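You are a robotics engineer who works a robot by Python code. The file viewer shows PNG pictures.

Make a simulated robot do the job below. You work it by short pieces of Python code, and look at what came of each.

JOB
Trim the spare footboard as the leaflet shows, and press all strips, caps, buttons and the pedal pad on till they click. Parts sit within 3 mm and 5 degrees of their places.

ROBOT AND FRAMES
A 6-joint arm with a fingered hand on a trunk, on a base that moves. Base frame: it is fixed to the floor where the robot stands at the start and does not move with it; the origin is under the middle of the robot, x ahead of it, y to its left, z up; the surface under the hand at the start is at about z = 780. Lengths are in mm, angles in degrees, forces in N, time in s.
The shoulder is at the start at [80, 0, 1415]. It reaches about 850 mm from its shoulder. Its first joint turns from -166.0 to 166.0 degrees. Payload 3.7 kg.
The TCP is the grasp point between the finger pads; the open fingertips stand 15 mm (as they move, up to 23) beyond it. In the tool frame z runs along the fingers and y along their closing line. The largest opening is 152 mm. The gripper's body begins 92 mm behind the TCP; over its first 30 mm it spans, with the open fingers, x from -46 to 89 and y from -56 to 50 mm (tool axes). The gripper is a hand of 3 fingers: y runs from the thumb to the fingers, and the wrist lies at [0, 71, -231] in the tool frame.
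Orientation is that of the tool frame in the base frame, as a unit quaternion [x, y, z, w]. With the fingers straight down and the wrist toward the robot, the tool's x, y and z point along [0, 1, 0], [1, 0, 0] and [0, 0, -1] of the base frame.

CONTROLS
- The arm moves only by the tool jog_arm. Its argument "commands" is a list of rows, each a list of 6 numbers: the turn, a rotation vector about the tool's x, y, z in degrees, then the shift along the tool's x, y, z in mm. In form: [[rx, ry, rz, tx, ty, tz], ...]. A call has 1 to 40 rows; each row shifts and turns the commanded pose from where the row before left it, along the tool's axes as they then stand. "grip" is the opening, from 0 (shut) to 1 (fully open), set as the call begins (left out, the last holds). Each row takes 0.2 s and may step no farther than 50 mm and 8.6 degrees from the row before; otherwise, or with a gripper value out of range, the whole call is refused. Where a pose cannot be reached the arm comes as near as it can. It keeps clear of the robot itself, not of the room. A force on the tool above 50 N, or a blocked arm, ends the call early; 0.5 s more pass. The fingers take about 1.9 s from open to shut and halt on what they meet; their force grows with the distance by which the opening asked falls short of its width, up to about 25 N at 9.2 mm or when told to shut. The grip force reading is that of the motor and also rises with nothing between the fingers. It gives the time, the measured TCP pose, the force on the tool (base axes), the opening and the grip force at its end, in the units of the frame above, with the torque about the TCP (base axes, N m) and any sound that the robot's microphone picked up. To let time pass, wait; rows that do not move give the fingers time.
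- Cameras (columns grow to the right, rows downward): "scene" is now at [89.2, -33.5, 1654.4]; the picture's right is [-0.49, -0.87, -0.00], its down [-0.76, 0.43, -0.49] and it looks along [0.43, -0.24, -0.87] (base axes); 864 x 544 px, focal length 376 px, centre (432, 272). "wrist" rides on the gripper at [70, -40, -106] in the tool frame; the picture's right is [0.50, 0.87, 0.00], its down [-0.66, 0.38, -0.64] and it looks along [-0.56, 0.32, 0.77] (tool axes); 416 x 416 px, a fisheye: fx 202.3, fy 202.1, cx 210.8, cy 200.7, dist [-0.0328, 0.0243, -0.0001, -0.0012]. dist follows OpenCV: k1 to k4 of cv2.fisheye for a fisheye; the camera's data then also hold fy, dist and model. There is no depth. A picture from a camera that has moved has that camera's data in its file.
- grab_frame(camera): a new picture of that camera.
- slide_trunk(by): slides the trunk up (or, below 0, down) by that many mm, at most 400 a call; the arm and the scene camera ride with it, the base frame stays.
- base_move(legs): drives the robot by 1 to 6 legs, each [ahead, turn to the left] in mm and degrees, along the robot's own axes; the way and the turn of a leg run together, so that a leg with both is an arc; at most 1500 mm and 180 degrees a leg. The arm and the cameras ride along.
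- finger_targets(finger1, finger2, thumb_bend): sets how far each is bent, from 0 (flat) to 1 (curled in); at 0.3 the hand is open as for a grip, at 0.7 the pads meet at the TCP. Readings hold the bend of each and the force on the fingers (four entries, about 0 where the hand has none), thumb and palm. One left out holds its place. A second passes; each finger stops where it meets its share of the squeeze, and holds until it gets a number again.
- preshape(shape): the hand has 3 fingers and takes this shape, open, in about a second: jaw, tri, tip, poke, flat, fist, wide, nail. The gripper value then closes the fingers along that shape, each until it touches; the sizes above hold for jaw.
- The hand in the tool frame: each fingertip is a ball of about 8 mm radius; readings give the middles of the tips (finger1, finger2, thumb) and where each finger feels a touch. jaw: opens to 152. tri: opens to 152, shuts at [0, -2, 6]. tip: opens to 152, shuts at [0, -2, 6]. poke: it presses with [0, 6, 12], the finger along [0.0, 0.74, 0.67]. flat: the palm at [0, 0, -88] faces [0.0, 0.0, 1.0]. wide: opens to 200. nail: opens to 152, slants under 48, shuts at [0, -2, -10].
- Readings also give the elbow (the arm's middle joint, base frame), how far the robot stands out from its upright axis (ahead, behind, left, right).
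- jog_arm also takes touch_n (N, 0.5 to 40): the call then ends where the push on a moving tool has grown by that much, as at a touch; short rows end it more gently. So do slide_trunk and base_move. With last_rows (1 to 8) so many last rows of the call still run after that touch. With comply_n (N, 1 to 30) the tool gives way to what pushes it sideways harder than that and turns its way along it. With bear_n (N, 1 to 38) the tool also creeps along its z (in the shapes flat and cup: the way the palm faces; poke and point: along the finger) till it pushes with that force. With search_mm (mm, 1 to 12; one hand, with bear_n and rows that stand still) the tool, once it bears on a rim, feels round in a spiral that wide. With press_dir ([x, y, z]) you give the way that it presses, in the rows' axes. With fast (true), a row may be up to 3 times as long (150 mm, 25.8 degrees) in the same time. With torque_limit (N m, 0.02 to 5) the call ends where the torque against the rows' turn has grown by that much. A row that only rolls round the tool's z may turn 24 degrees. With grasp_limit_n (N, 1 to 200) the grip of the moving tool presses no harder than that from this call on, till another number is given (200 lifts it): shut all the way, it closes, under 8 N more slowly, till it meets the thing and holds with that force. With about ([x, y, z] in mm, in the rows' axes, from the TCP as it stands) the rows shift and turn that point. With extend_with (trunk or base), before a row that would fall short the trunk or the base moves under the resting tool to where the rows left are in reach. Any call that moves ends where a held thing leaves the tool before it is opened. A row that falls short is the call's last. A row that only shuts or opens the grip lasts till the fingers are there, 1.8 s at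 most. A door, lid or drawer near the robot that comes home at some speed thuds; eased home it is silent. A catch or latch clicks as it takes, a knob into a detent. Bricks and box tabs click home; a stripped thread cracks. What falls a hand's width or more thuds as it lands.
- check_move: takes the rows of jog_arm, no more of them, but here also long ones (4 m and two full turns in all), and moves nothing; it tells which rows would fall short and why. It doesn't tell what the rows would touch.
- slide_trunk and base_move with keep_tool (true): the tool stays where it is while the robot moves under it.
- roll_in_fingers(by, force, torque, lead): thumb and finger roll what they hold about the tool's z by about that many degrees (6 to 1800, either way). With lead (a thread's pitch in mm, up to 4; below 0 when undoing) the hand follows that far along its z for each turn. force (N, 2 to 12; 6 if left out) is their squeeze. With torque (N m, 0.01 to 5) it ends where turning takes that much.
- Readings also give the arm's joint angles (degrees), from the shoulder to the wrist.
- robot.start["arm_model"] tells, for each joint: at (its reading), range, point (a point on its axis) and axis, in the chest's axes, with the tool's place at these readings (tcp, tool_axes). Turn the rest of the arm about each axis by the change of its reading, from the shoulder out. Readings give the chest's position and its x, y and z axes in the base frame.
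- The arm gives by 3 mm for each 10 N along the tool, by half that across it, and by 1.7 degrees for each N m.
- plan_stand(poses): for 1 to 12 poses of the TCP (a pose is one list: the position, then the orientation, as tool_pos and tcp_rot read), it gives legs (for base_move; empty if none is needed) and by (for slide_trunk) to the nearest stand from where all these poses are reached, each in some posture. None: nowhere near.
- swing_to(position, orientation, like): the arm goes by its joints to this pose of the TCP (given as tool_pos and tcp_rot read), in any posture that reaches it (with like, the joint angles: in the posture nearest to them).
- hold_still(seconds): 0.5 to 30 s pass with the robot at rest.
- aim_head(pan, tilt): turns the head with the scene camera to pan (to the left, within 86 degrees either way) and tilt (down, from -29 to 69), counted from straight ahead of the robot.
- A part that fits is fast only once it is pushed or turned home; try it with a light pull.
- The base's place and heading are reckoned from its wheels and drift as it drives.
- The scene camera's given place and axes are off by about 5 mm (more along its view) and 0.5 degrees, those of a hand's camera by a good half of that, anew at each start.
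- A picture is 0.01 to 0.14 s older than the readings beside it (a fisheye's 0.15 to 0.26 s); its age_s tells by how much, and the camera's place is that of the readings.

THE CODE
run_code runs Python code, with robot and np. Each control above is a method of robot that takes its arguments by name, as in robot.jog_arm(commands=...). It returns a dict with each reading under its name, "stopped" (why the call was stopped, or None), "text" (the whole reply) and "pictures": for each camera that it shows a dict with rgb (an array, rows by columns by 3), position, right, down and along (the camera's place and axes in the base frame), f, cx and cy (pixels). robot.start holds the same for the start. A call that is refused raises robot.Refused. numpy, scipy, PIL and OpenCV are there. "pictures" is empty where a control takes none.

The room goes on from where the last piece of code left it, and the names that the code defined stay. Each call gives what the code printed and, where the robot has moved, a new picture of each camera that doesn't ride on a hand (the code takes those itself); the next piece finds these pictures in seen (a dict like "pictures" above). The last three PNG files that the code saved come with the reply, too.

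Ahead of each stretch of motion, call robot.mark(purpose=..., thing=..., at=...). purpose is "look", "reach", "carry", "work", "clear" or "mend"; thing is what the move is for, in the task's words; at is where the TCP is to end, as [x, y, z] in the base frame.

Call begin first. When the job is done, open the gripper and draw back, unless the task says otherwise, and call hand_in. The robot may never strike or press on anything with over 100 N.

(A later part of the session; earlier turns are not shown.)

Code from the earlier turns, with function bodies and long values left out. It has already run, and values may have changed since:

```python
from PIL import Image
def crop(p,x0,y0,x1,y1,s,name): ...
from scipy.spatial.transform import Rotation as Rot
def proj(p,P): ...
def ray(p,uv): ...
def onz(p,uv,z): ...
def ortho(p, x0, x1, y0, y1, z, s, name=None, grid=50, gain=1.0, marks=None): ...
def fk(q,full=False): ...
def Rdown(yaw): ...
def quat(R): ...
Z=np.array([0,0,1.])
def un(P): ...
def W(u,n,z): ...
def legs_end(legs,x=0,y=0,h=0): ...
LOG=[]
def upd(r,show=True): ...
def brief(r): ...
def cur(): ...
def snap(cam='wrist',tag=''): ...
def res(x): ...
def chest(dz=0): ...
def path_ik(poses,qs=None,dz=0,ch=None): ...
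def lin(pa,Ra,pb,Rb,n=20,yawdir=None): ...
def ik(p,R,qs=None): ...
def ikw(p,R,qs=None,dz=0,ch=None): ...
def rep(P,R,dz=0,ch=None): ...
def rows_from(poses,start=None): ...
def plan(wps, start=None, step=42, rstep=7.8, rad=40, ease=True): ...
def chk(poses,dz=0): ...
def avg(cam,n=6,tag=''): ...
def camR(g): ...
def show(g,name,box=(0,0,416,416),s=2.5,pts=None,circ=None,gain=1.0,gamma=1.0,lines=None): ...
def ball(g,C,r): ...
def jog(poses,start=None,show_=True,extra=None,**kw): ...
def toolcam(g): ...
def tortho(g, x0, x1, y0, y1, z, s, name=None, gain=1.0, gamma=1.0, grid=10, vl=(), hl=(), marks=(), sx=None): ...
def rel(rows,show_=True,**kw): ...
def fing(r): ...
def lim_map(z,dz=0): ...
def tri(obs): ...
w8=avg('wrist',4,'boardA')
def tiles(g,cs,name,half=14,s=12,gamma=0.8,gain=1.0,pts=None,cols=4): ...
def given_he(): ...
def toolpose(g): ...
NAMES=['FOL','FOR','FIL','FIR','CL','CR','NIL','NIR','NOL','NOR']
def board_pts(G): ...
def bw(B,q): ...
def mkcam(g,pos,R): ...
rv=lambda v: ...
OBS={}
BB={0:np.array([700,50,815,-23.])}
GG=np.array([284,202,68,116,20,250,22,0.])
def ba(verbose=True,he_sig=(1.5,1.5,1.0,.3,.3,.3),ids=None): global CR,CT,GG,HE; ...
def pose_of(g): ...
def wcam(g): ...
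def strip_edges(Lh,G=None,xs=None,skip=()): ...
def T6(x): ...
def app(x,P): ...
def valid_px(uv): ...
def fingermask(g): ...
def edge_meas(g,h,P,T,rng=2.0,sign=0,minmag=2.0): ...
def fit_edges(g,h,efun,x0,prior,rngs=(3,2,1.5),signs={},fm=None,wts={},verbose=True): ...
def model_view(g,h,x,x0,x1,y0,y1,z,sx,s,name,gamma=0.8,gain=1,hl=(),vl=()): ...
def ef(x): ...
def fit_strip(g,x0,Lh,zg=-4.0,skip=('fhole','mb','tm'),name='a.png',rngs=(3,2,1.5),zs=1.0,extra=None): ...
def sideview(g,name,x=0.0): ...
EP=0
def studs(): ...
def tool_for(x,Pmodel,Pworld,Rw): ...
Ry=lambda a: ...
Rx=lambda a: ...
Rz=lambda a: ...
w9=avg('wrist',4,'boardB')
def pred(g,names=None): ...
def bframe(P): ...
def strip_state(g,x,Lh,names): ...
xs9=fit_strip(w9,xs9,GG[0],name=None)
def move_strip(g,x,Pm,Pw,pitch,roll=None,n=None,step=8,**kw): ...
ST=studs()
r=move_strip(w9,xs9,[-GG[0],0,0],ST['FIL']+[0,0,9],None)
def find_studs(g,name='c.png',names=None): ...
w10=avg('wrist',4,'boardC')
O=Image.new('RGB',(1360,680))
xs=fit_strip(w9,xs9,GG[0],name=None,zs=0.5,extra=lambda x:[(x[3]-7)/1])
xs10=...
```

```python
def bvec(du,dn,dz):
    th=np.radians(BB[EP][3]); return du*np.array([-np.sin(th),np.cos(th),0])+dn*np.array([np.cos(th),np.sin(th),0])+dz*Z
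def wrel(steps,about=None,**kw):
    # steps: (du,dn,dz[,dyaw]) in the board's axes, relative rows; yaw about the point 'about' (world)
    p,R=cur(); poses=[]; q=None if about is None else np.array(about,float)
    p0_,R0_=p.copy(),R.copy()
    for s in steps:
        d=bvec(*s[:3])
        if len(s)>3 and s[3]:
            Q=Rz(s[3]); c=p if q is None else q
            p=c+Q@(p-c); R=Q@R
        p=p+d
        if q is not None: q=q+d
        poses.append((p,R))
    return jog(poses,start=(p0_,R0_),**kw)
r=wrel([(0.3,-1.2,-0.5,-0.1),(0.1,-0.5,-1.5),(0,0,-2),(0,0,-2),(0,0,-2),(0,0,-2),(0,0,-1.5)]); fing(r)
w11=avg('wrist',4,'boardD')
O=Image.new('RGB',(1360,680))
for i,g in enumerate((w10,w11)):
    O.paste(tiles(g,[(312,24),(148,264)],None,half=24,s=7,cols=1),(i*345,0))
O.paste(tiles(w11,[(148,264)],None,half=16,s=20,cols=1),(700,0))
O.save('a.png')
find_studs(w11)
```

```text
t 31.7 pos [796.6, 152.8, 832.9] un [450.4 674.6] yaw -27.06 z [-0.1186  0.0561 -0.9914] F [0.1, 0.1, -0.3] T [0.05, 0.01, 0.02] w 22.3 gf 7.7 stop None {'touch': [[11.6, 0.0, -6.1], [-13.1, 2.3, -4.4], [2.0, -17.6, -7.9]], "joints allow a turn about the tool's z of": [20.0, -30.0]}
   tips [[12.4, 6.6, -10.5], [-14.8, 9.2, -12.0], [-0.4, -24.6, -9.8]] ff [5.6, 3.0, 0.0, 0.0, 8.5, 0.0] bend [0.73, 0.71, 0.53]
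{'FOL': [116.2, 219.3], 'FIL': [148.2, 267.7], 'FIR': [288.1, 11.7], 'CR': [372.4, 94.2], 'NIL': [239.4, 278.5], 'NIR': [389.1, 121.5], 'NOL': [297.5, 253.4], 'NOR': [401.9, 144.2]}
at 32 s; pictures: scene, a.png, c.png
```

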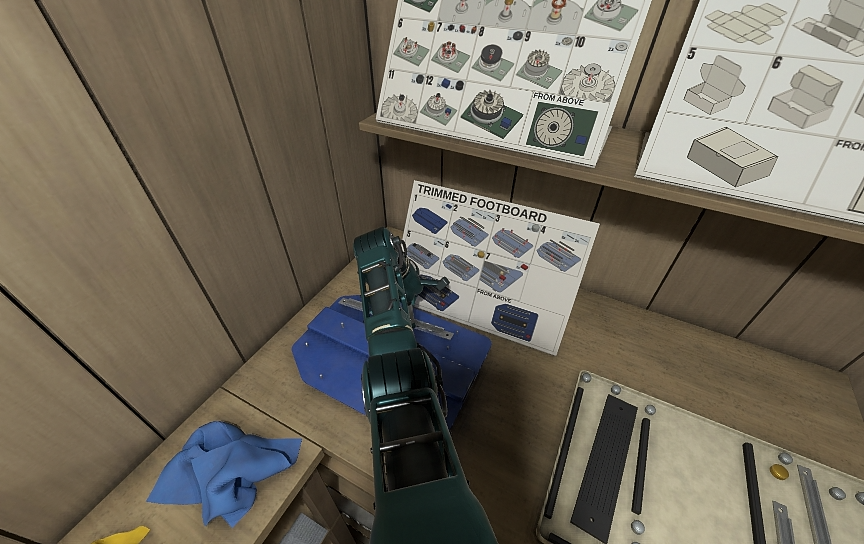

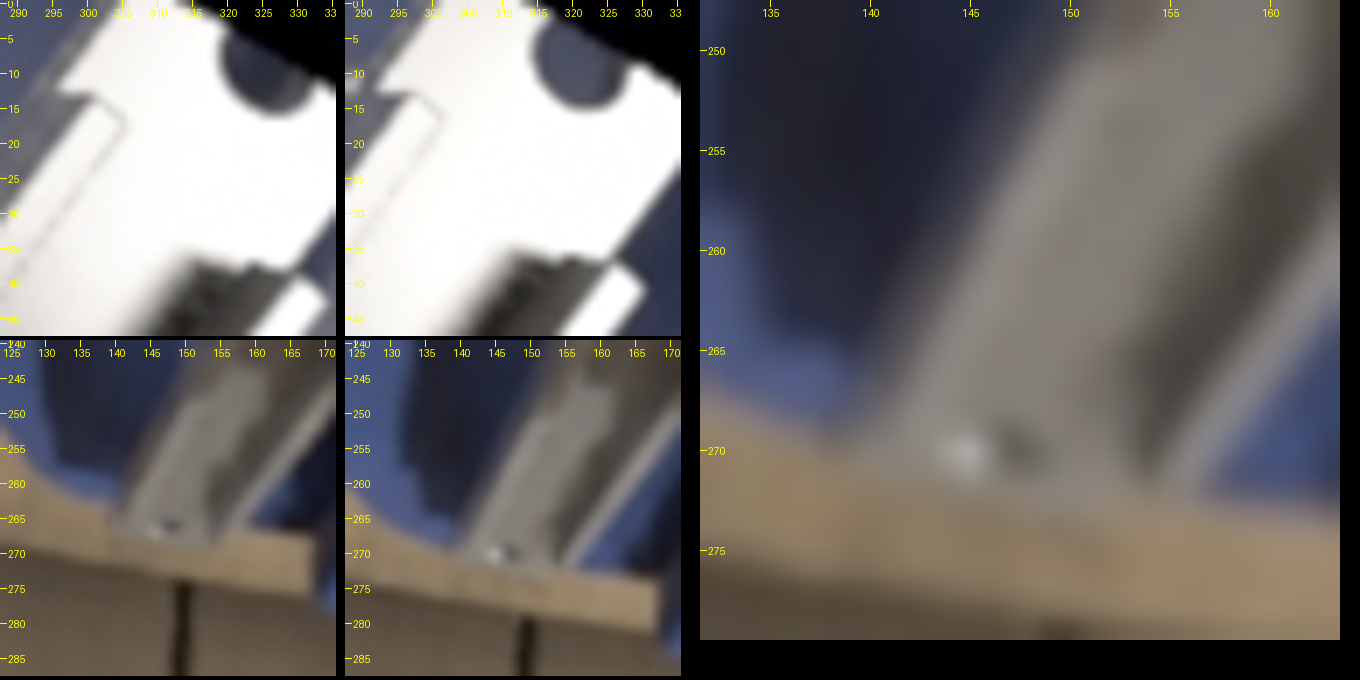

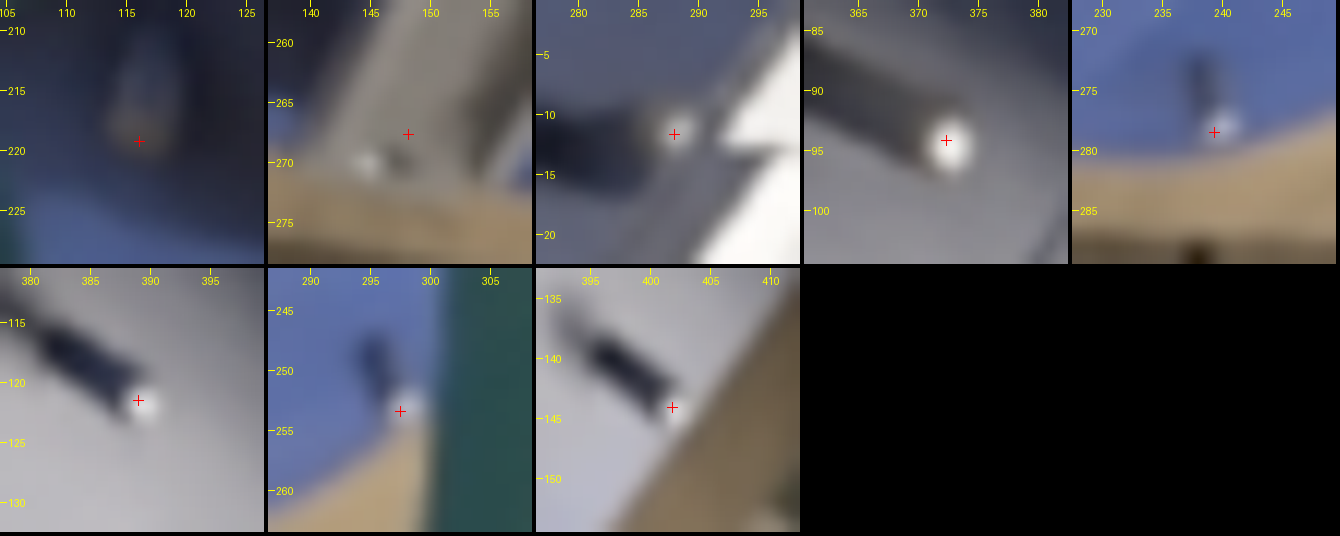

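```python
OBS[w11['id']]={'FIR':(287.0,11.7,.7),'CR':(371.9,94.3,.5),'NIL':(239.3,277.5,.5),'NIR':(388.8,121.5,.5),'NOL':(297.4,252.4,.5),'NOR':(401.6,144.0,.5),'FOL':(116.2,218.2,.4)}
ba()
def farhole_px(g,uv,sig=0.3):
    return lambda x:list((proj(toolcam(g),app(x,[-GG[0],0,0]))-uv)/sig)
f0=proj(toolcam(w9),app(xs,[-GG[0],0,0])); print(f0)
xs11=fit_strip(w11,xs10+[1,-1,3,0,-1.5,-0.3],GG[0],name='b.png',zs=0.4,skip=('mb','tm','fp','fhole'),extra=lambda x:[(x[3]-6.5)/1])
print(proj(toolcam(w11),app(xs11,[-GG[0],0,0])))
strip_state(w11,xs11,GG[0],('FIR','FIL'))
for g in (w8,w9,w10,w11):
    p,R=pose_of(g); print(bframe(p).round(2),Rot.from_matrix(Rdown(BB[0][3]).T@R).as_euler('xyz',degrees=True).round(2))
for r in LOG[-4:]: print(r['joint angles'],r['chest position'])
```

```text
cost 10.1 HE [-0.3  -0.18  0.14 -0.16 -0.27  0.06] [1.47 1.45 0.98 0.12 0.13 0.22]
G [ 2.8048e+02  1.9923e+02  6.8480e+01  1.1694e+02  8.8800e+00  2.3109e+02
  2.3460e+01 -1.0000e-01] [1.13 0.89 0.31 0.51 0.23 1.17 0.36 0.23]
B 0 [692.66  63.11 812.95 -22.95] [327.3 613.7] [1.53 1.56 1.23 0.22]
15 boardA [-0.38 -0.38 -0.37 -0.07  0.04 -0.04] {'FIR': [0.0, -0.2], 'CR': [-0.0, -0.0], 'NOR': [-0.2, 0.2], 'FOL': [0.2, -0.2], 'CL': [0.1, -0.0], 'NIL': [0.1, -0.1]}
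17 boardB [-0.02  0.33 -0.26 -0.   -0.   -0.02] {'FIR': [-0.0, 0.0], 'CR': [0.0, -0.1], 'NIL': [-0.0, -0.1], 'NIR': [-0.0, 0.1], 'NOL': [0.2, -0.2], 'NOR': [-0.1, 0.2]}
18 boardC [ 0.6   0.09 -0.    0.04  0.02  0.04] {'FIR': [-0.1, -0.1], 'CR': [0.0, 0.1], 'NIL': [-0.1, 0.2], 'NIR': [0.0, 0.0], 'NOL': [-0.2, 0.1], 'NOR': [-0.0, 0.1], 'FOL': [0.3, 0.0]}
19 boardD [-0.06 -0.03  0.56  0.1  -0.04 -0.  ] {'FIR': [0.5, 0.0], 'CR': [-0.1, -0.2], 'NIL': [-0.1, 0.3], 'NIR': [-0.1, -0.2], 'NOL': [-0.1, 0.4], 'NOR': [-0.0, -0.1], 'FOL': [0.1, 0.1]}
[146.65546212 265.23731337]
{'mo': (45, 0.15, 0.31), 'mi': (36, -0.08, 0.48), 'pi': (44, 0.12, 0.25), 'po': (35, -0.36, 0.18), 'tp': (4, 0.32, 0.0), 'fend': (7, 0.07, 0.79), 'hole': (9, -0.01, 0.12)}
strip pose [118.44 -16.33 -19.81   6.01   7.59  -3.1 ] near hole [118.4 -16.3 -19.8] far hole [-159.2   -1.3   17.2] at fingers [ 0.  -9.9 -4. ]
[147.09723892 269.12132644]
near hole - stud (u,n,z) [ 3.64  1.23 38.32]  far hole - stud [1.4  0.98 2.91]
world roll,pitch,yaw [-1.61  7.25 -0.05]
[ 93.49 -46.33  63.66] [-0.03  0.36  3.19]
[121.17  55.3   44.4 ] [-7.6   0.26  3.44]
[122.06  59.67  31.38] [-7.61  0.17  4.03]
[123.06  59.28  20.54] [-7.56  0.14  4.03]
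[-48.6, 35.7, 0.0, 95.7, -31.1, -102.0, -143.4] [146.1, 40.2, 1217.0]
[-40.2, 55.1, 0.0, 52.3, -21.9, -83.2, -138.8] [146.1, 40.2, 1217.1]
[-40.1, 55.7, 0.0, 48.2, -22.2, -80.1, -137.1] [145.9, 40.1, 1217.1]
[-40.1, 55.5, 0.0, 46.2, -22.4, -78.0, -136.2] [145.9, 40.1, 1217.1]
at 32 s; pictures: b.png
```

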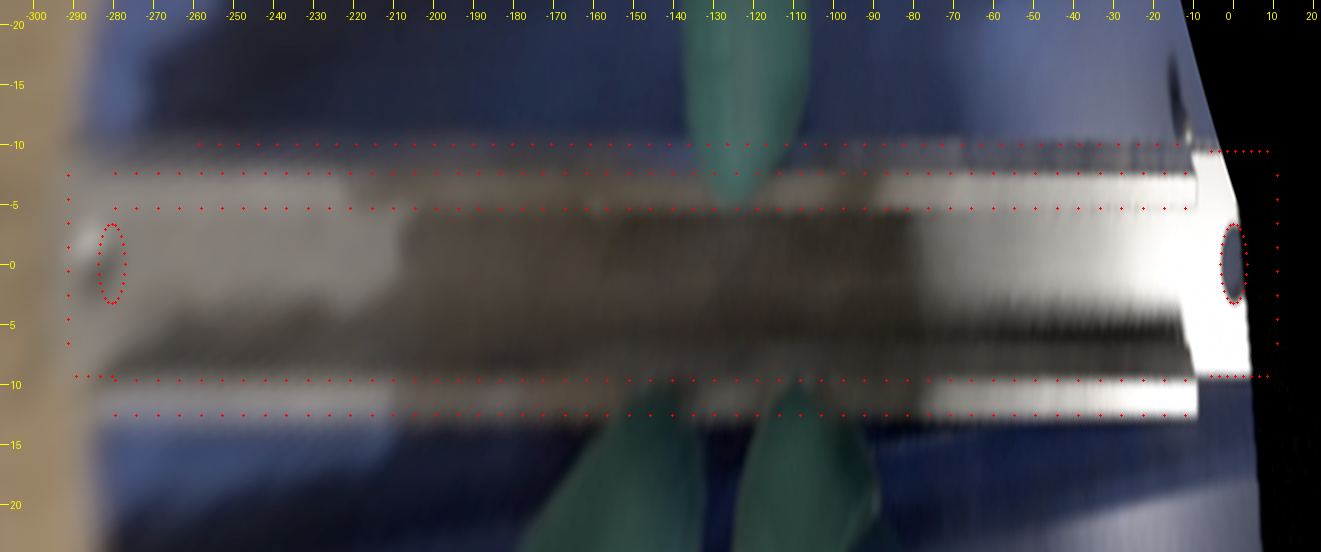

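```python
r=wrel([(-1.0,-0.5,-0.5),(-1.0,-0.4,-1),(-0.4,-0.1,-1.5),(0,0,-1.5),(0,0,-1)]); fing(r)
w12=avg('wrist',4,'boardE')
def ends_view(gs,name='a.png',cs=[(312,24),(148,268)]):
    O=Image.new('RGB',(1360,680))
    for i,g in enumerate(gs):
        O.paste(tiles(g,cs,None,half=24,s=7,cols=1),(i*345,0))
    O.paste(tiles(gs[-1],[cs[1]],None,half=16,s=20,cols=1),(700,0)); O.save(name)
ends_view([w11,w12]); find_studs(w12)
```

```text
t 33.2 pos [794.2, 151.2, 828.0] un [448. 673.] yaw -27.06 z [-0.1186  0.0561 -0.9914] F [0.2, 0.3, -0.1] T [0.01, -0.05, 0.01] w 22.4 gf 7.8 stop None {'touch': [[11.7, 0.3, -6.6], [-13.4, 2.2, -5.6], [2.2, -18.2, -7.4]], "joints allow a turn about the tool's z of": [20.0, -30.0]}
   tips [[12.4, 6.6, -10.5], [-15.2, 9.0, -10.5], [-0.4, -24.6, -9.8]] ff [6.2, 2.3, 0.1, 0.0, 8.4, 0.0] bend [0.73, 0.71, 0.53]
{'FOL': [113.7, 224.1], 'FIL': [146.8, 271.4], 'FIR': [289.0, 11.9], 'CR': [375.6, 98.1], 'NIL': [238.7, 281.7], 'NIR': [391.3, 124.9], 'NOL': [297.3, 256.9], 'NOR': [403.7, 147.5]}
at 33 s; pictures: scene, a.png, c.png
```

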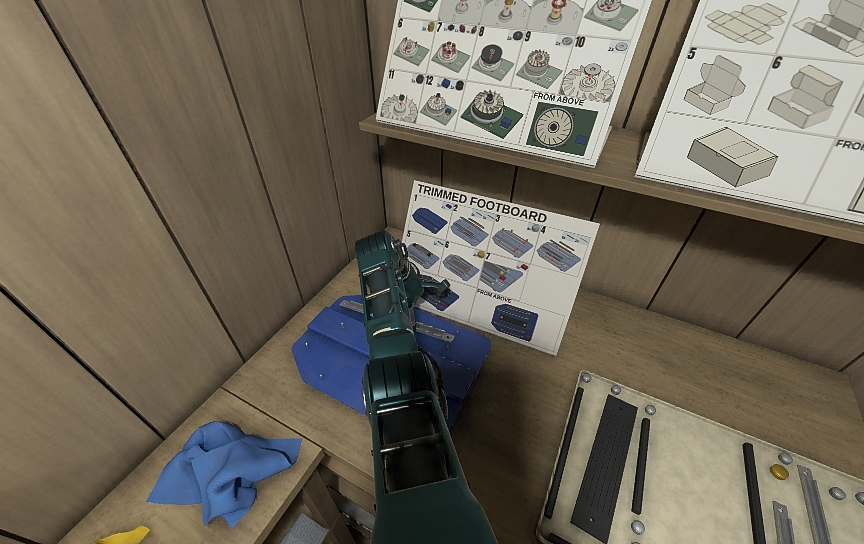

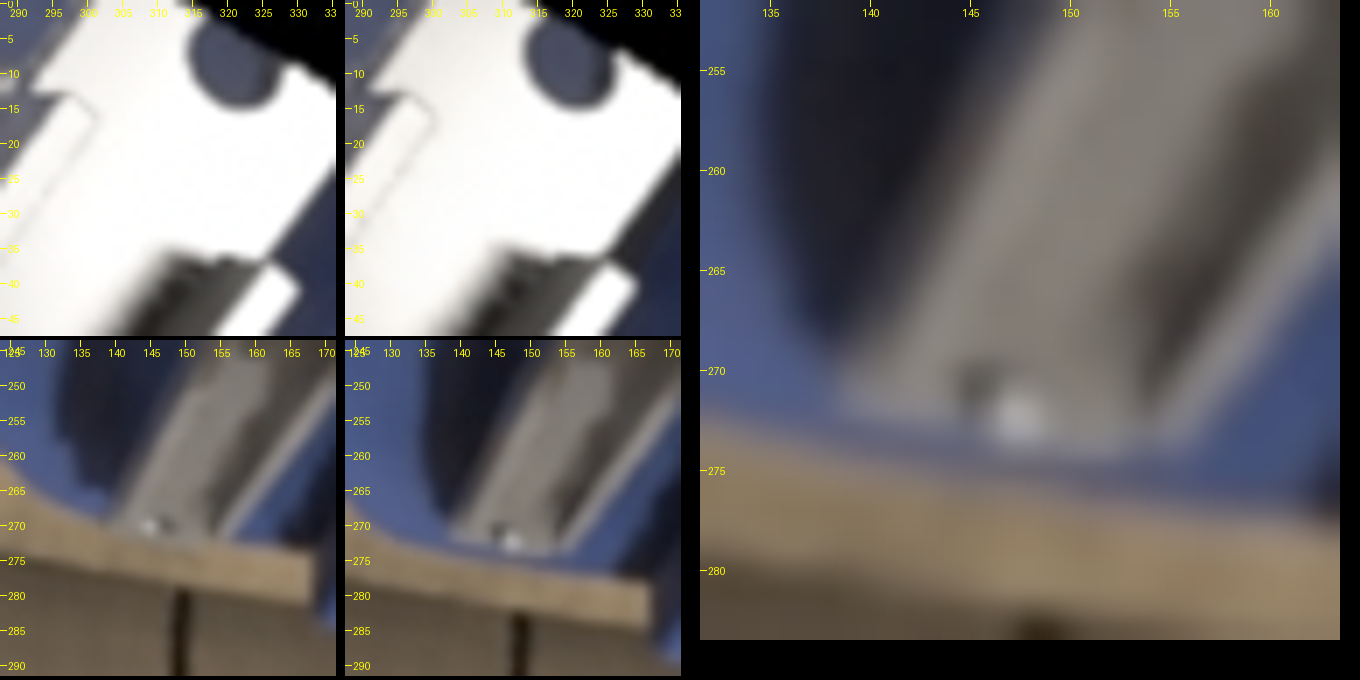

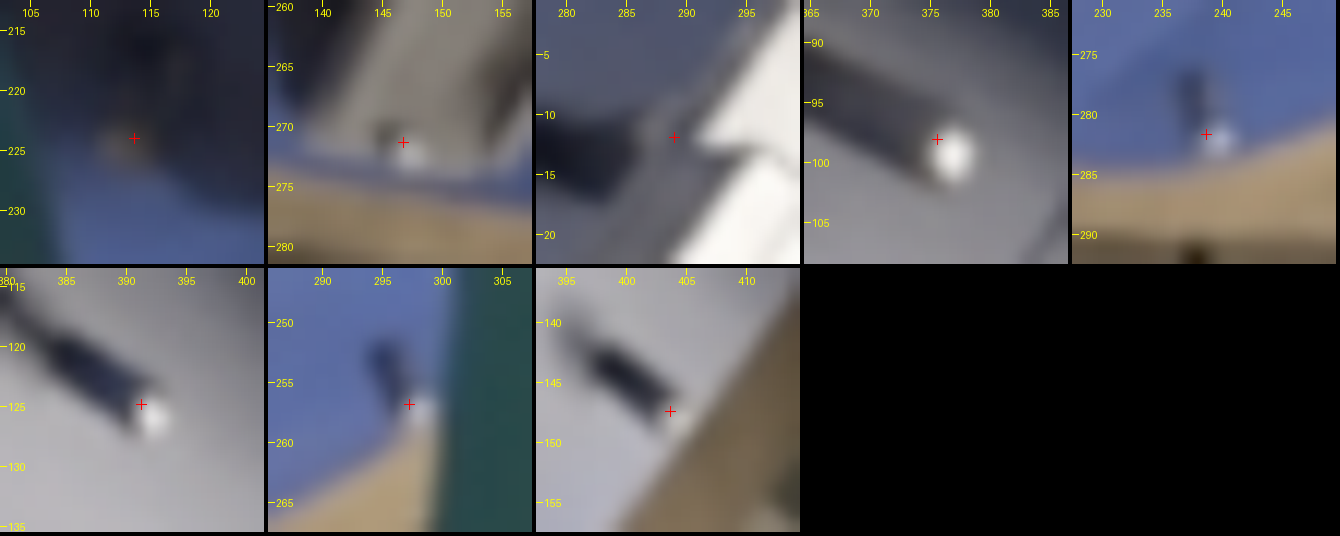

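```python
OBS[w12['id']]={'CR':(376.1,99.1,.5),'NIL':(239.0,281.5,.5),'NIR':(391.7,125.6,.5),'NOL':(297.5,256.8,.6),'NOR':(404.0,147.9,.5),'FOL':(113.6,224.0,.6),'FIL':(146.9,271.7,.7)}
ba()
xs12=fit_strip(w12,xs11+[0.3,0,1.5,0,-0.7,0],GG[0],name='b.png',zs=0.4,skip=('mb','tm','fp','fhole'),extra=lambda x:[(x[3]-6)/1])
strip_state(w12,xs12,GG[0],('FIR','FIL'))
p,R=pose_of(w12); print(bframe(p).round(2))
```

```text
cost 11.2 HE [-0.29 -0.22  0.13 -0.18 -0.29  0.03] [1.47 1.45 0.98 0.11 0.12 0.21]
G [ 2.8034e+02  1.9912e+02  6.8480e+01  1.1696e+02  8.8900e+00  2.3101e+02
  2.3450e+01 -1.2000e-01] [1.13 0.87 0.31 0.5  0.22 1.16 0.33 0.22]
B 0 [692.63  63.16 813.1  -22.93] [327.4 613.6] [1.52 1.55 1.2  0.22]
17 boardB [-0.09  0.37 -0.22 -0.01  0.   -0.02] {'FIR': [-0.0, 0.0], 'CR': [0.0, -0.1], 'NIL': [-0.0, -0.1], 'NIR': [-0.0, 0.2], 'NOL': [0.2, -0.2], 'NOR': [-0.1, 0.3]}
18 boardC [0.54 0.13 0.04 0.03 0.03 0.03] {'FIR': [-0.1, -0.1], 'CR': [0.0, 0.1], 'NIL': [-0.1, 0.2], 'NIR': [0.0, 0.1], 'NOL': [-0.2, 0.1], 'NOR': [-0.0, 0.1], 'FOL': [0.3, -0.0]}
19 boardD [-0.12  0.02  0.61  0.09 -0.03 -0.01] {'FIR': [0.5, 0.0], 'CR': [-0.1, -0.1], 'NIL': [-0.0, 0.2], 'NIR': [-0.1, -0.2], 'NOL': [-0.0, 0.3], 'NOR': [-0.0, -0.1], 'FOL': [0.0, 0.1]}
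20 boardE [ 0.2  -0.16 -0.16  0.05 -0.03  0.03] {'CR': [0.0, -0.2], 'NIL': [-0.2, 0.2], 'NIR': [-0.1, -0.2], 'NOL': [-0.1, 0.2], 'NOR': [-0.0, 0.0], 'FOL': [0.3, 0.2], 'FIL': [0.1, -0.3]}
{'mo': (46, 0.12, 0.28), 'mi': (35, -0.08, 0.46), 'pi': (43, 0.1, 0.22), 'po': (36, -0.36, 0.18), 'tp': (4, 0.35, 0.05), 'fend': (8, 0.04, 0.12), 'hole': (9, -0.01, 0.13)}
strip pose [118.57 -16.47 -18.69   6.06   6.83  -3.13] near hole [118.6 -16.5 -18.7] far hole [-159.4   -1.3   14.7] at fingers [  0.  -10.   -4.5]
near hole - stud (u,n,z) [ 1.65  0.55 31.28]  far hole - stud [-0.18  0.44 -0.67]
world roll,pitch,yaw [-1.53  6.54 -0.02]
[121.18  58.53  14.54]
at 33 s; pictures: b.png
```

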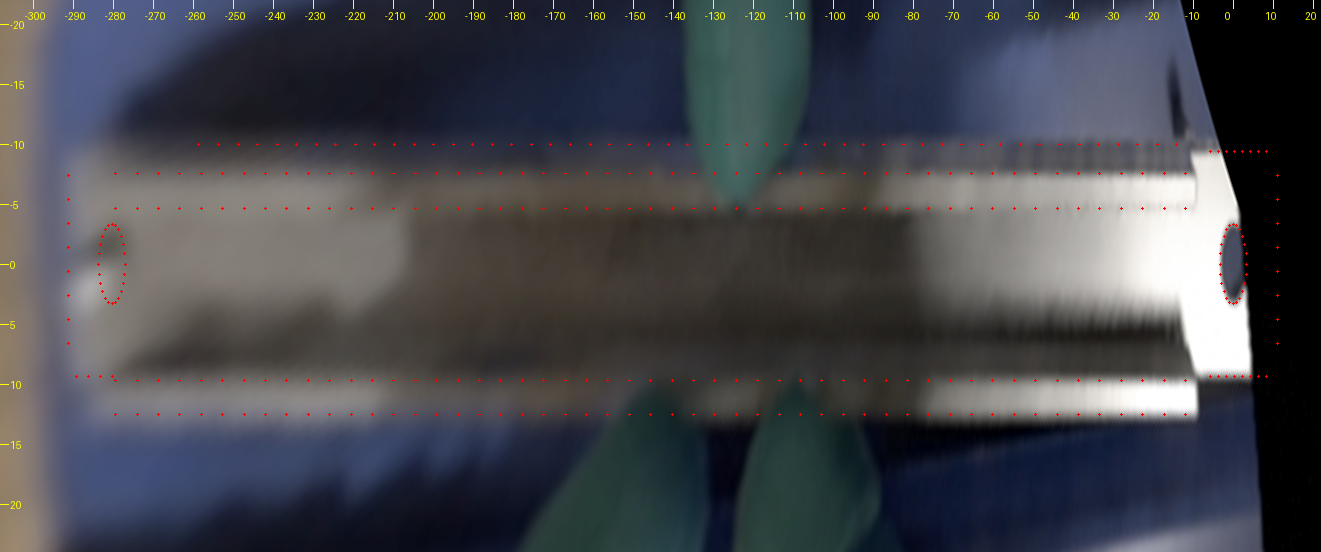

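```python
r=wrel([(-0.2,-0.15,-2),(-0.3,-0.2,-3),(-0.3,-0.2,-3),(-0.2,-0.1,-3),(-0.1,0,-2),(0,0,-1)],touch_n=3); fing(r)
w13=avg('wrist',4,'boardF')
ends_view([w12,w13],cs=[(312,24),(148,274)]); find_studs(w13)
show(w13,'b.png',gamma=0.8)
```

```text
t 34.9 pos [792.4, 149.8, 812.4] un [446.  671.9] yaw -27.06 z [-0.1186  0.0561 -0.9914] F [0.1, 1.8, 0.3] T [0.01, -0.02, 0.08] w 22.3 gf 8.5 stop None {'touch': [[11.3, 0.1, -4.4], [-14.2, 1.6, -5.9], [2.6, -18.0, -6.2]], "joints allow a turn about the tool's z of": [20.0, -30.0]}
   tips [[12.4, 6.6, -10.5], [-15.5, 8.2, -11.5], [-0.4, -24.6, -9.8]] ff [6.5, 3.5, 0.0, 0.1, 8.8, 0.0] bend [0.72, 0.71, 0.53]
{'FIL': [145.5, 282.8], 'FIR': [300.4, 11.6], 'CR': [391.1, 110.4], 'NIL': [239.4, 291.3], 'NIR': [401.6, 134.9]}
at 35 s; pictures: scene, a.png, c.png, b.png
```

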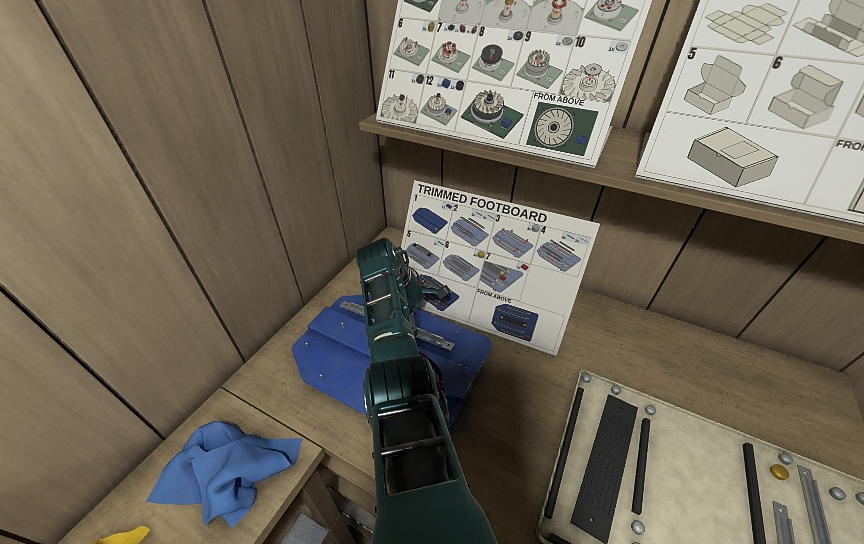

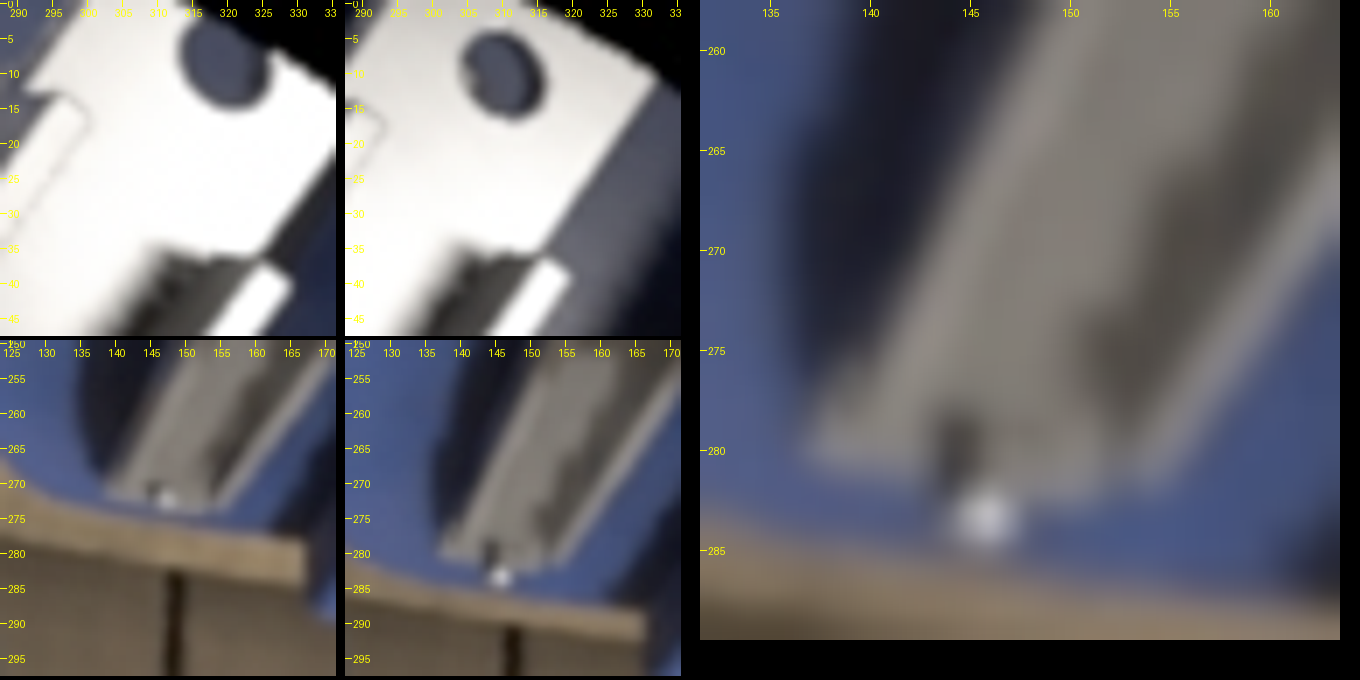

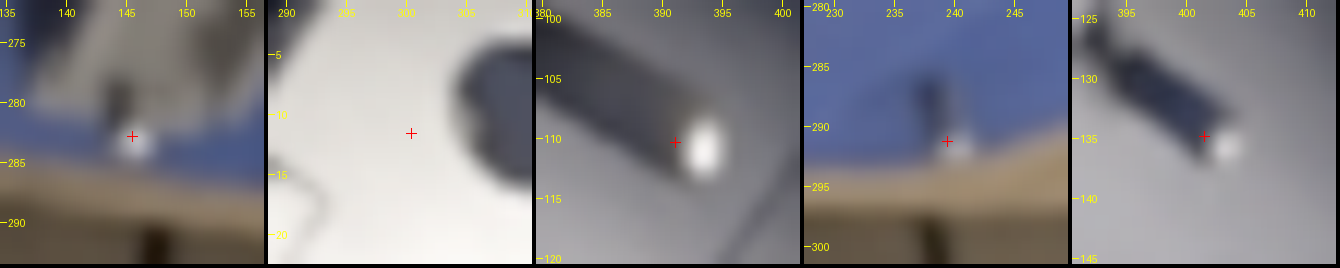

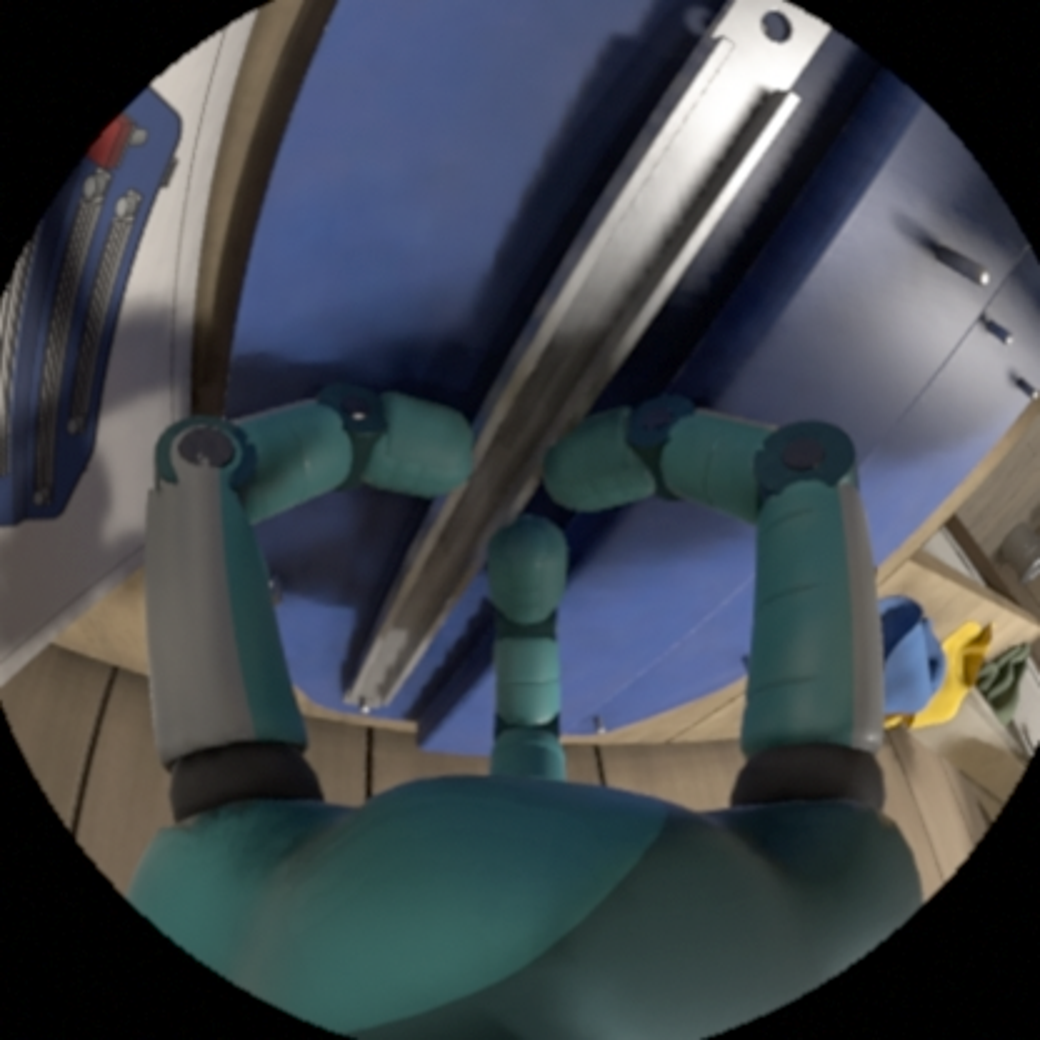

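```python
OBS[w13['id']]={'CR':(392.5,110.5,.5),'NIL':(239.4,291.1,.6),'NIR':(402.6,135.3,.5),'FIL':(145.4,282.7,.5),'FIR':(301.0,10.6,1.5)}
ba()
xs13=fit_strip(w13,[119,-17,-11,5,3.3,-3.3],GG[0],name='b.png',zs=0.6,skip=('mb','tm','fp','fhole'),extra=lambda x:[(x[3]-6)/2])
strip_state(w13,xs13,GG[0],('FIR','FIL'))
p,R=pose_of(w13); print(bframe(p).round(2))
```

```text
cost 12.3 HE [-0.27 -0.22  0.14 -0.17 -0.33  0.04] [1.47 1.45 0.98 0.11 0.11 0.21]
G [ 2.8024e+02  1.9905e+02  6.8460e+01  1.1690e+02  8.8700e+00  2.3092e+02
  2.3470e+01 -1.2000e-01] [1.12 0.86 0.3  0.5  0.21 1.14 0.3  0.22]
B 0 [692.71  63.18 813.26 -22.95] [327.4 613.7] [1.51 1.54 1.17 0.22]
18 boardC [0.51 0.06 0.13 0.01 0.04 0.03] {'FIR': [-0.1, -0.1], 'CR': [0.1, 0.1], 'NIL': [-0.1, 0.2], 'NIR': [0.0, 0.1], 'NOL': [-0.2, 0.1], 'NOR': [0.0, 0.1], 'FOL': [0.3, -0.0]}
19 boardD [-0.16 -0.04  0.7   0.08 -0.02 -0.02] {'FIR': [0.5, -0.0], 'CR': [-0.0, -0.1], 'NIL': [-0.1, 0.2], 'NIR': [-0.1, -0.2], 'NOL': [-0.1, 0.3], 'NOR': [-0.0, -0.0], 'FOL': [0.0, 0.1]}
20 boardE [ 0.15 -0.23 -0.07  0.04 -0.01  0.02] {'CR': [0.1, -0.2], 'NIL': [-0.2, 0.2], 'NIR': [-0.1, -0.2], 'NOL': [-0.1, 0.2], 'NOR': [-0.0, 0.1], 'FOL': [0.3, 0.2], 'FIL': [0.0, -0.3]}
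21 boardF [ 0.1   0.33 -0.39  0.07 -0.07  0.02] {'CR': [-0.2, 0.0], 'NIL': [0.1, 0.3], 'NIR': [-0.2, -0.2], 'FIL': [0.1, 0.1], 'FIR': [0.5, 0.3]}
{'mo': (45, 0.15, 0.2), 'mi': (34, -0.12, 0.51), 'pi': (43, 0.0, 0.26), 'po': (37, -0.31, 0.26), 'tp': (6, 0.31, 0.01), 'fend': (8, 0.02, 0.14), 'hole': (18, -0.02, 0.08)}
strip pose [118.93 -17.08  -9.51   7.67   2.56  -3.34] near hole [118.9 -17.1  -9.5] far hole [-160.6   -0.8    3. ] at fingers [  0.  -10.1  -4.2]
near hole - stud (u,n,z) [-0.63 -1.04  6.11]  far hole - stud [-0.84  0.61 -4.62]
world roll,pitch,yaw [0.18 2.2  0.34]
[119.26  57.56  -1.27]
at 35 s; pictures: b.png
```

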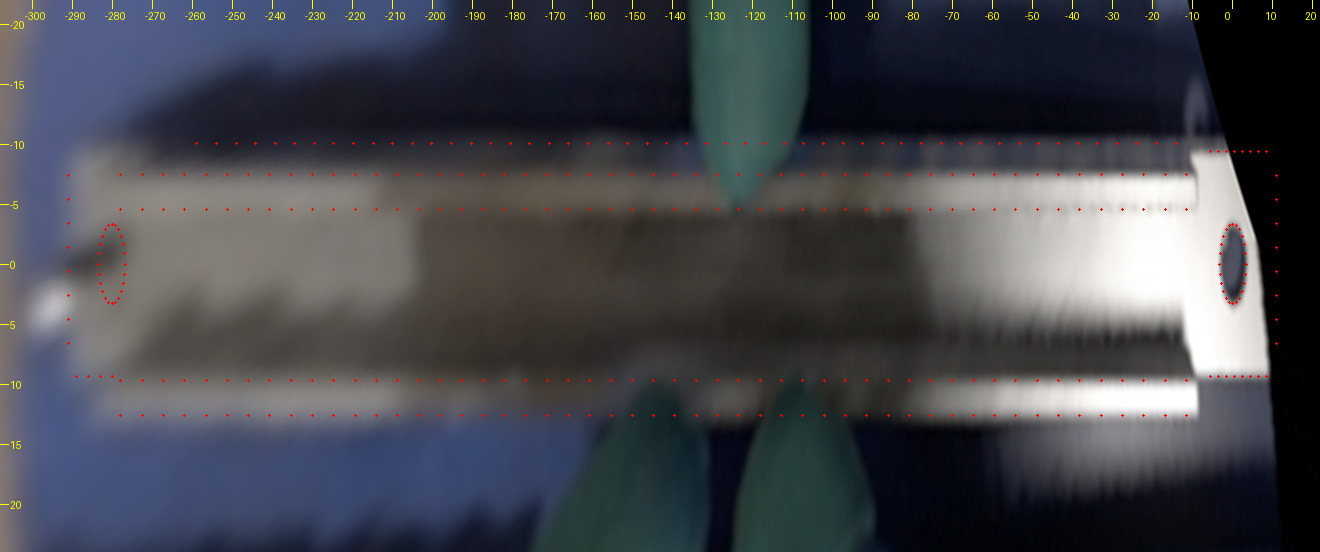

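```python
r=wrel([(0.6,0.9,-0.7),(0.1,0.1,-1.3),(0,0,-1.5),(0,0,-1.5),(0,0,-1.5),(0,0,-1.5),(0,0,-1),(0,0,-1)],touch_n=4); fing(r)
w14=avg('wrist',4,'boardG')
ends_view([w13,w14],cs=[(308,22),(148,278)]); find_studs(w14)
show(w14,'b.png',gamma=0.8)
```

```text
t 36.4 pos [793.5, 149.3, 810.5] un [446.  673.1] yaw -26.80 z [-0.1197  0.0575 -0.9911] F [0.8, -0.3, 0.4] T [-0.01, 0.03, 0.06] w 22.4 gf 7.9 stop stopped in row 5: the force on the tool changed by as much as was asked; the commanded pose now lies on the row's line, as far along as the tool got {'touch': [[10.7, -0.4, -4.5], [-13.2, 2.2, -6.4], [2.2, -18.0, -5.7]], "joints allow a turn about the tool's z of": [20.0, -30.0], 'stopped in row 5': "the force on the tool changed by as much as was asked; the commanded pose now lies on the row's line, as far along as the tool got"}
   tips [[12.4, 6.6, -10.5], [-16.2, 9.7, -12.1], [-0.4, -24.6, -9.8]] ff [8.6, 3.8, 0.0, 0.1, 9.5, 0.0] bend [0.73, 0.71, 0.53]
{'FIL': [145.7, 283.9], 'FIR': [304.4, 12.1], 'CR': [393.9, 112.4], 'NIL': [239.8, 292.1], 'NIR': [403.1, 136.4]}
at 36 s; pictures: scene, a.png, c.png, b.png
```

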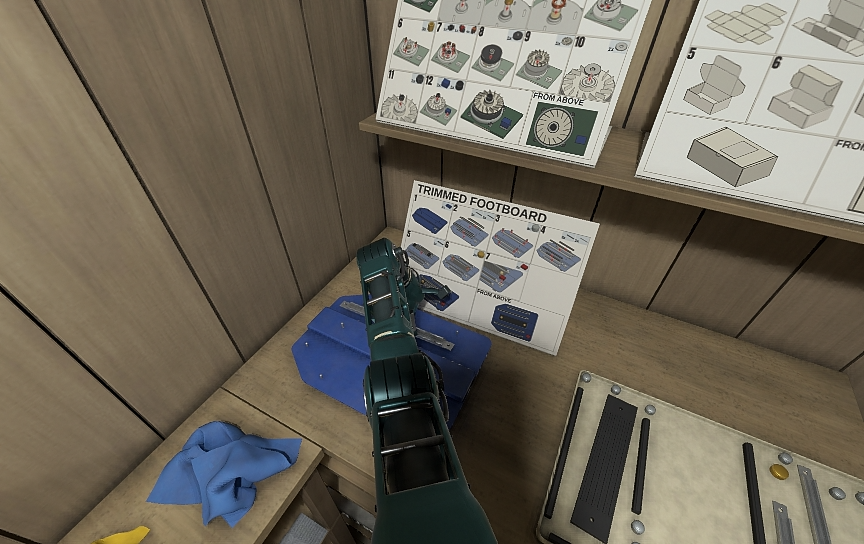

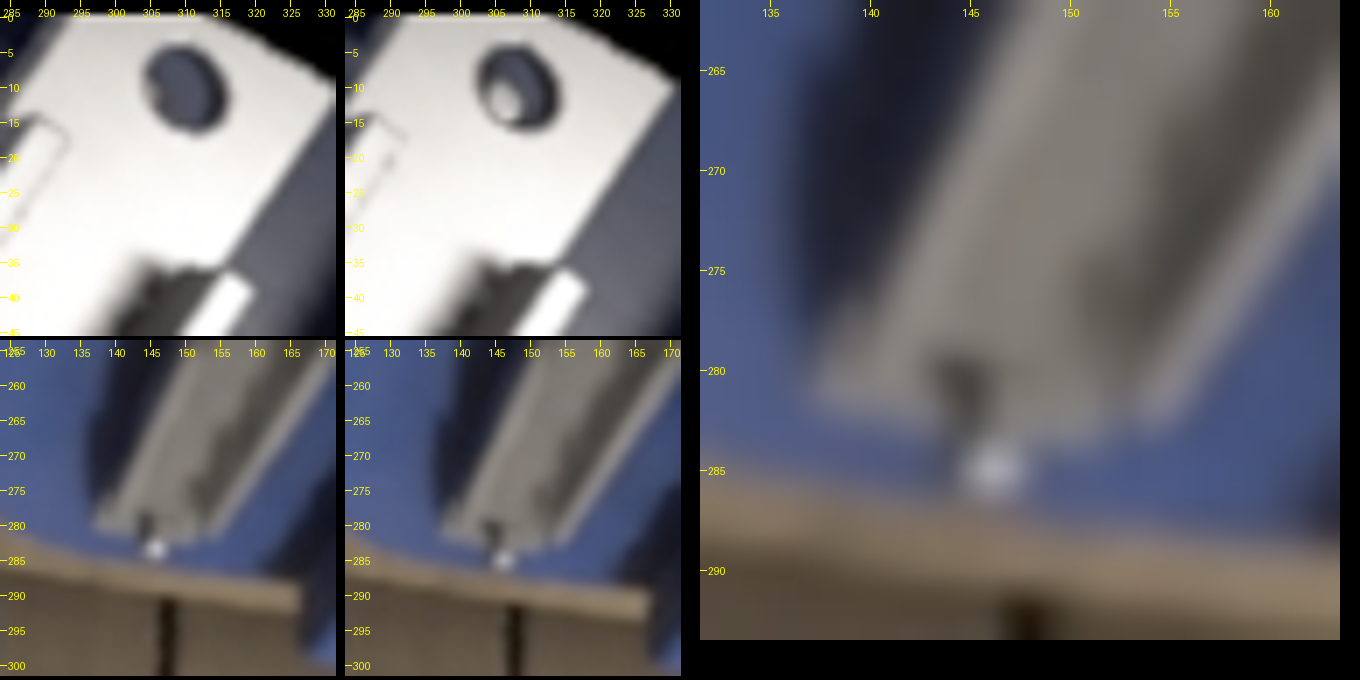

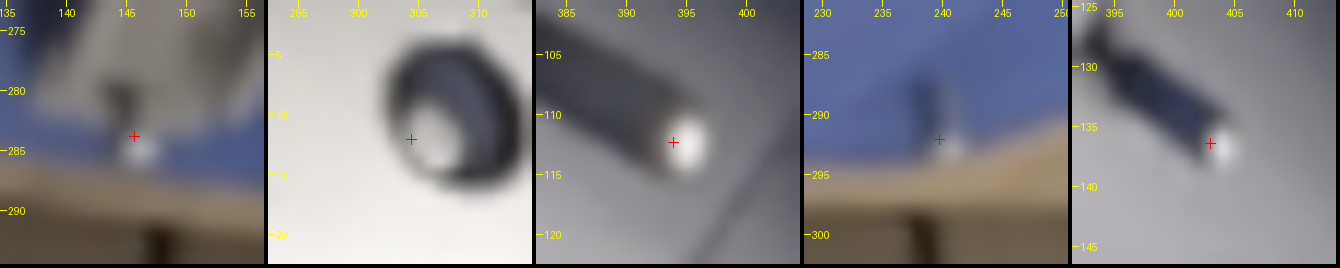

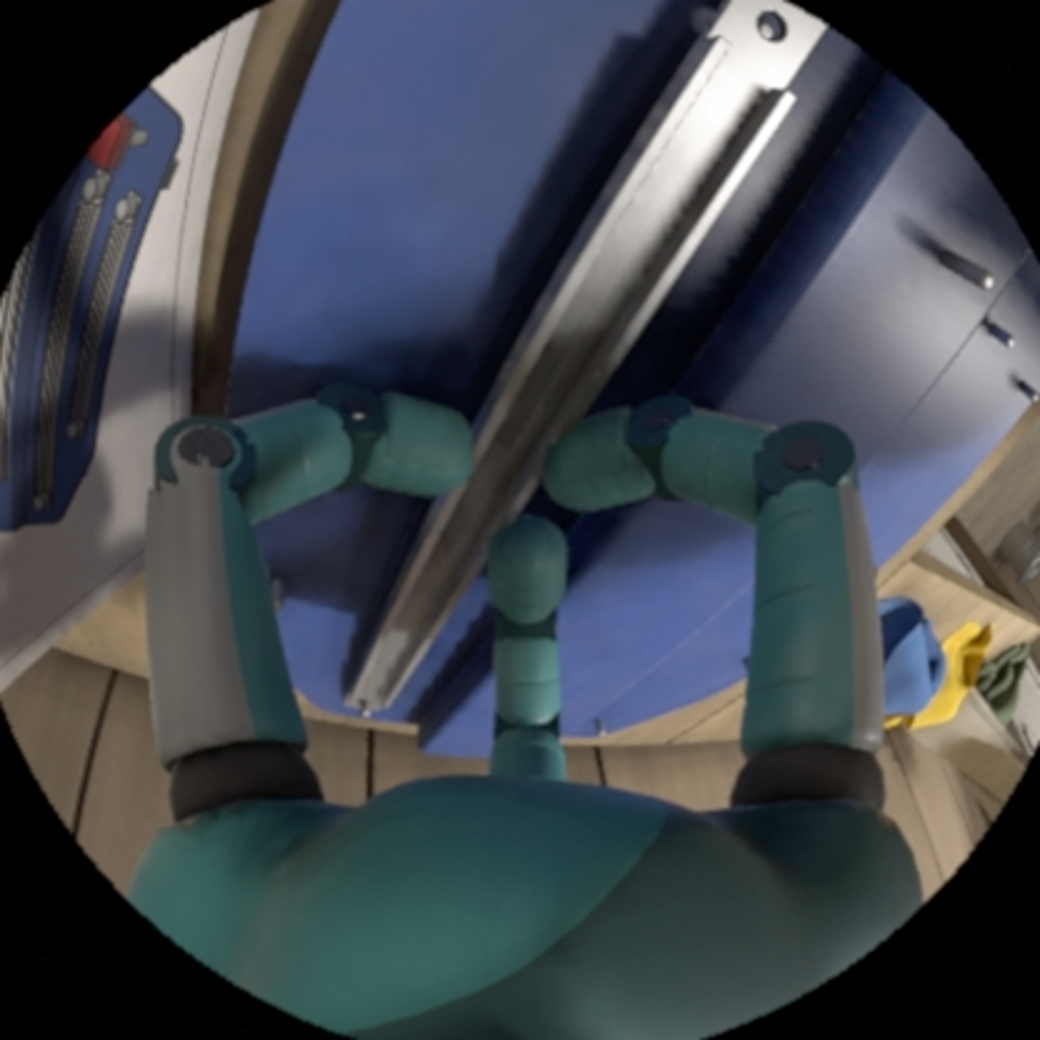

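```python
OBS[w14['id']]={'CR':(394.2,112.2,.5),'NIL':(239.9,292.1,.6),'NIR':(403.3,136.3,.5),'FIL':(145.7,284.3,.5),'FIR':(304.7,12.8,0.8)}
ba()
xs14=fit_strip(w14,xs13+[0,0,1,0,-0.4,0],GG[0],name='b.png',zs=0.6,skip=('mb','tm','fp','fhole'),extra=lambda x:[(x[3]-7)/2])
strip_state(w14,xs14,GG[0],('FIR','FIL'))
p,R=pose_of(w14); print(bframe(p).round(2))
h=wcam(w14); ST=studs()
tiles(w14,[(307,12)],'a.png',half=14,s=28,pts=[ball(h,ST['FIR'],2.5),proj(toolcam(w14),app(xs14,strip_edges(280)['hole'][0])),proj(toolcam(w14),app(xs14,strip_edges(280)['hole'][0]+[0,0,2]))],gamma=1)
```

```text
cost 13.0 HE [-0.27 -0.23  0.14 -0.17 -0.32  0.05] [1.47 1.45 0.98 0.1  0.11 0.21]
G [ 2.8021e+02  1.9900e+02  6.8440e+01  1.1688e+02  8.8400e+00  2.3087e+02
  2.3450e+01 -1.2000e-01] [1.11 0.85 0.29 0.49 0.19 1.13 0.27 0.22]
B 0 [692.71  63.18 813.31 -22.95] [327.4 613.7] [1.5  1.54 1.15 0.22]
19 boardD [-0.18 -0.05  0.72  0.08 -0.02 -0.02] {'FIR': [0.5, 0.0], 'CR': [-0.0, -0.2], 'NIL': [-0.1, 0.2], 'NIR': [-0.1, -0.2], 'NOL': [-0.1, 0.3], 'NOR': [-0.0, -0.0], 'FOL': [0.0, 0.1]}
20 boardE [ 0.13 -0.23 -0.05  0.04 -0.02  0.02] {'CR': [0.1, -0.2], 'NIL': [-0.3, 0.2], 'NIR': [-0.1, -0.2], 'NOL': [-0.1, 0.2], 'NOR': [-0.0, 0.1], 'FOL': [0.3, 0.2], 'FIL': [0.0, -0.3]}
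21 boardF [ 0.08  0.32 -0.36  0.08 -0.07  0.02] {'CR': [-0.2, -0.0], 'NIL': [0.1, 0.3], 'NIR': [-0.2, -0.1], 'FIL': [0.1, 0.1], 'FIR': [0.6, 0.4]}
22 boardG [ 0.11  0.02 -0.1  -0.03  0.02 -0.01] {'CR': [-0.1, 0.1], 'NIL': [-0.0, 0.1], 'NIR': [-0.1, 0.1], 'FIL': [0.2, -0.2], 'FIR': [0.0, -0.6]}
{'mo': (47, 0.22, 0.29), 'mi': (35, -0.13, 0.55), 'pi': (42, 0.07, 0.22), 'po': (39, -0.26, 0.23), 'tp': (6, 0.3, 0.05), 'fend': (7, 0.06, 0.23), 'hole': (21, 0.04, 0.16)}
strip pose [118.7  -17.53  -8.51   7.87   2.04  -3.53] near hole [118.7 -17.5  -8.5] far hole [-160.8   -0.3    1.5] at fingers [  0.  -10.2  -4.3]
near hole - stud (u,n,z) [-0.3   0.59  3.95]  far hole - stud [-0.43  0.92 -4.73]
world roll,pitch,yaw [0.24 1.77 0.07]
[119.35  58.5   -2.62]
at 36 s; pictures: b.png, a.png
```

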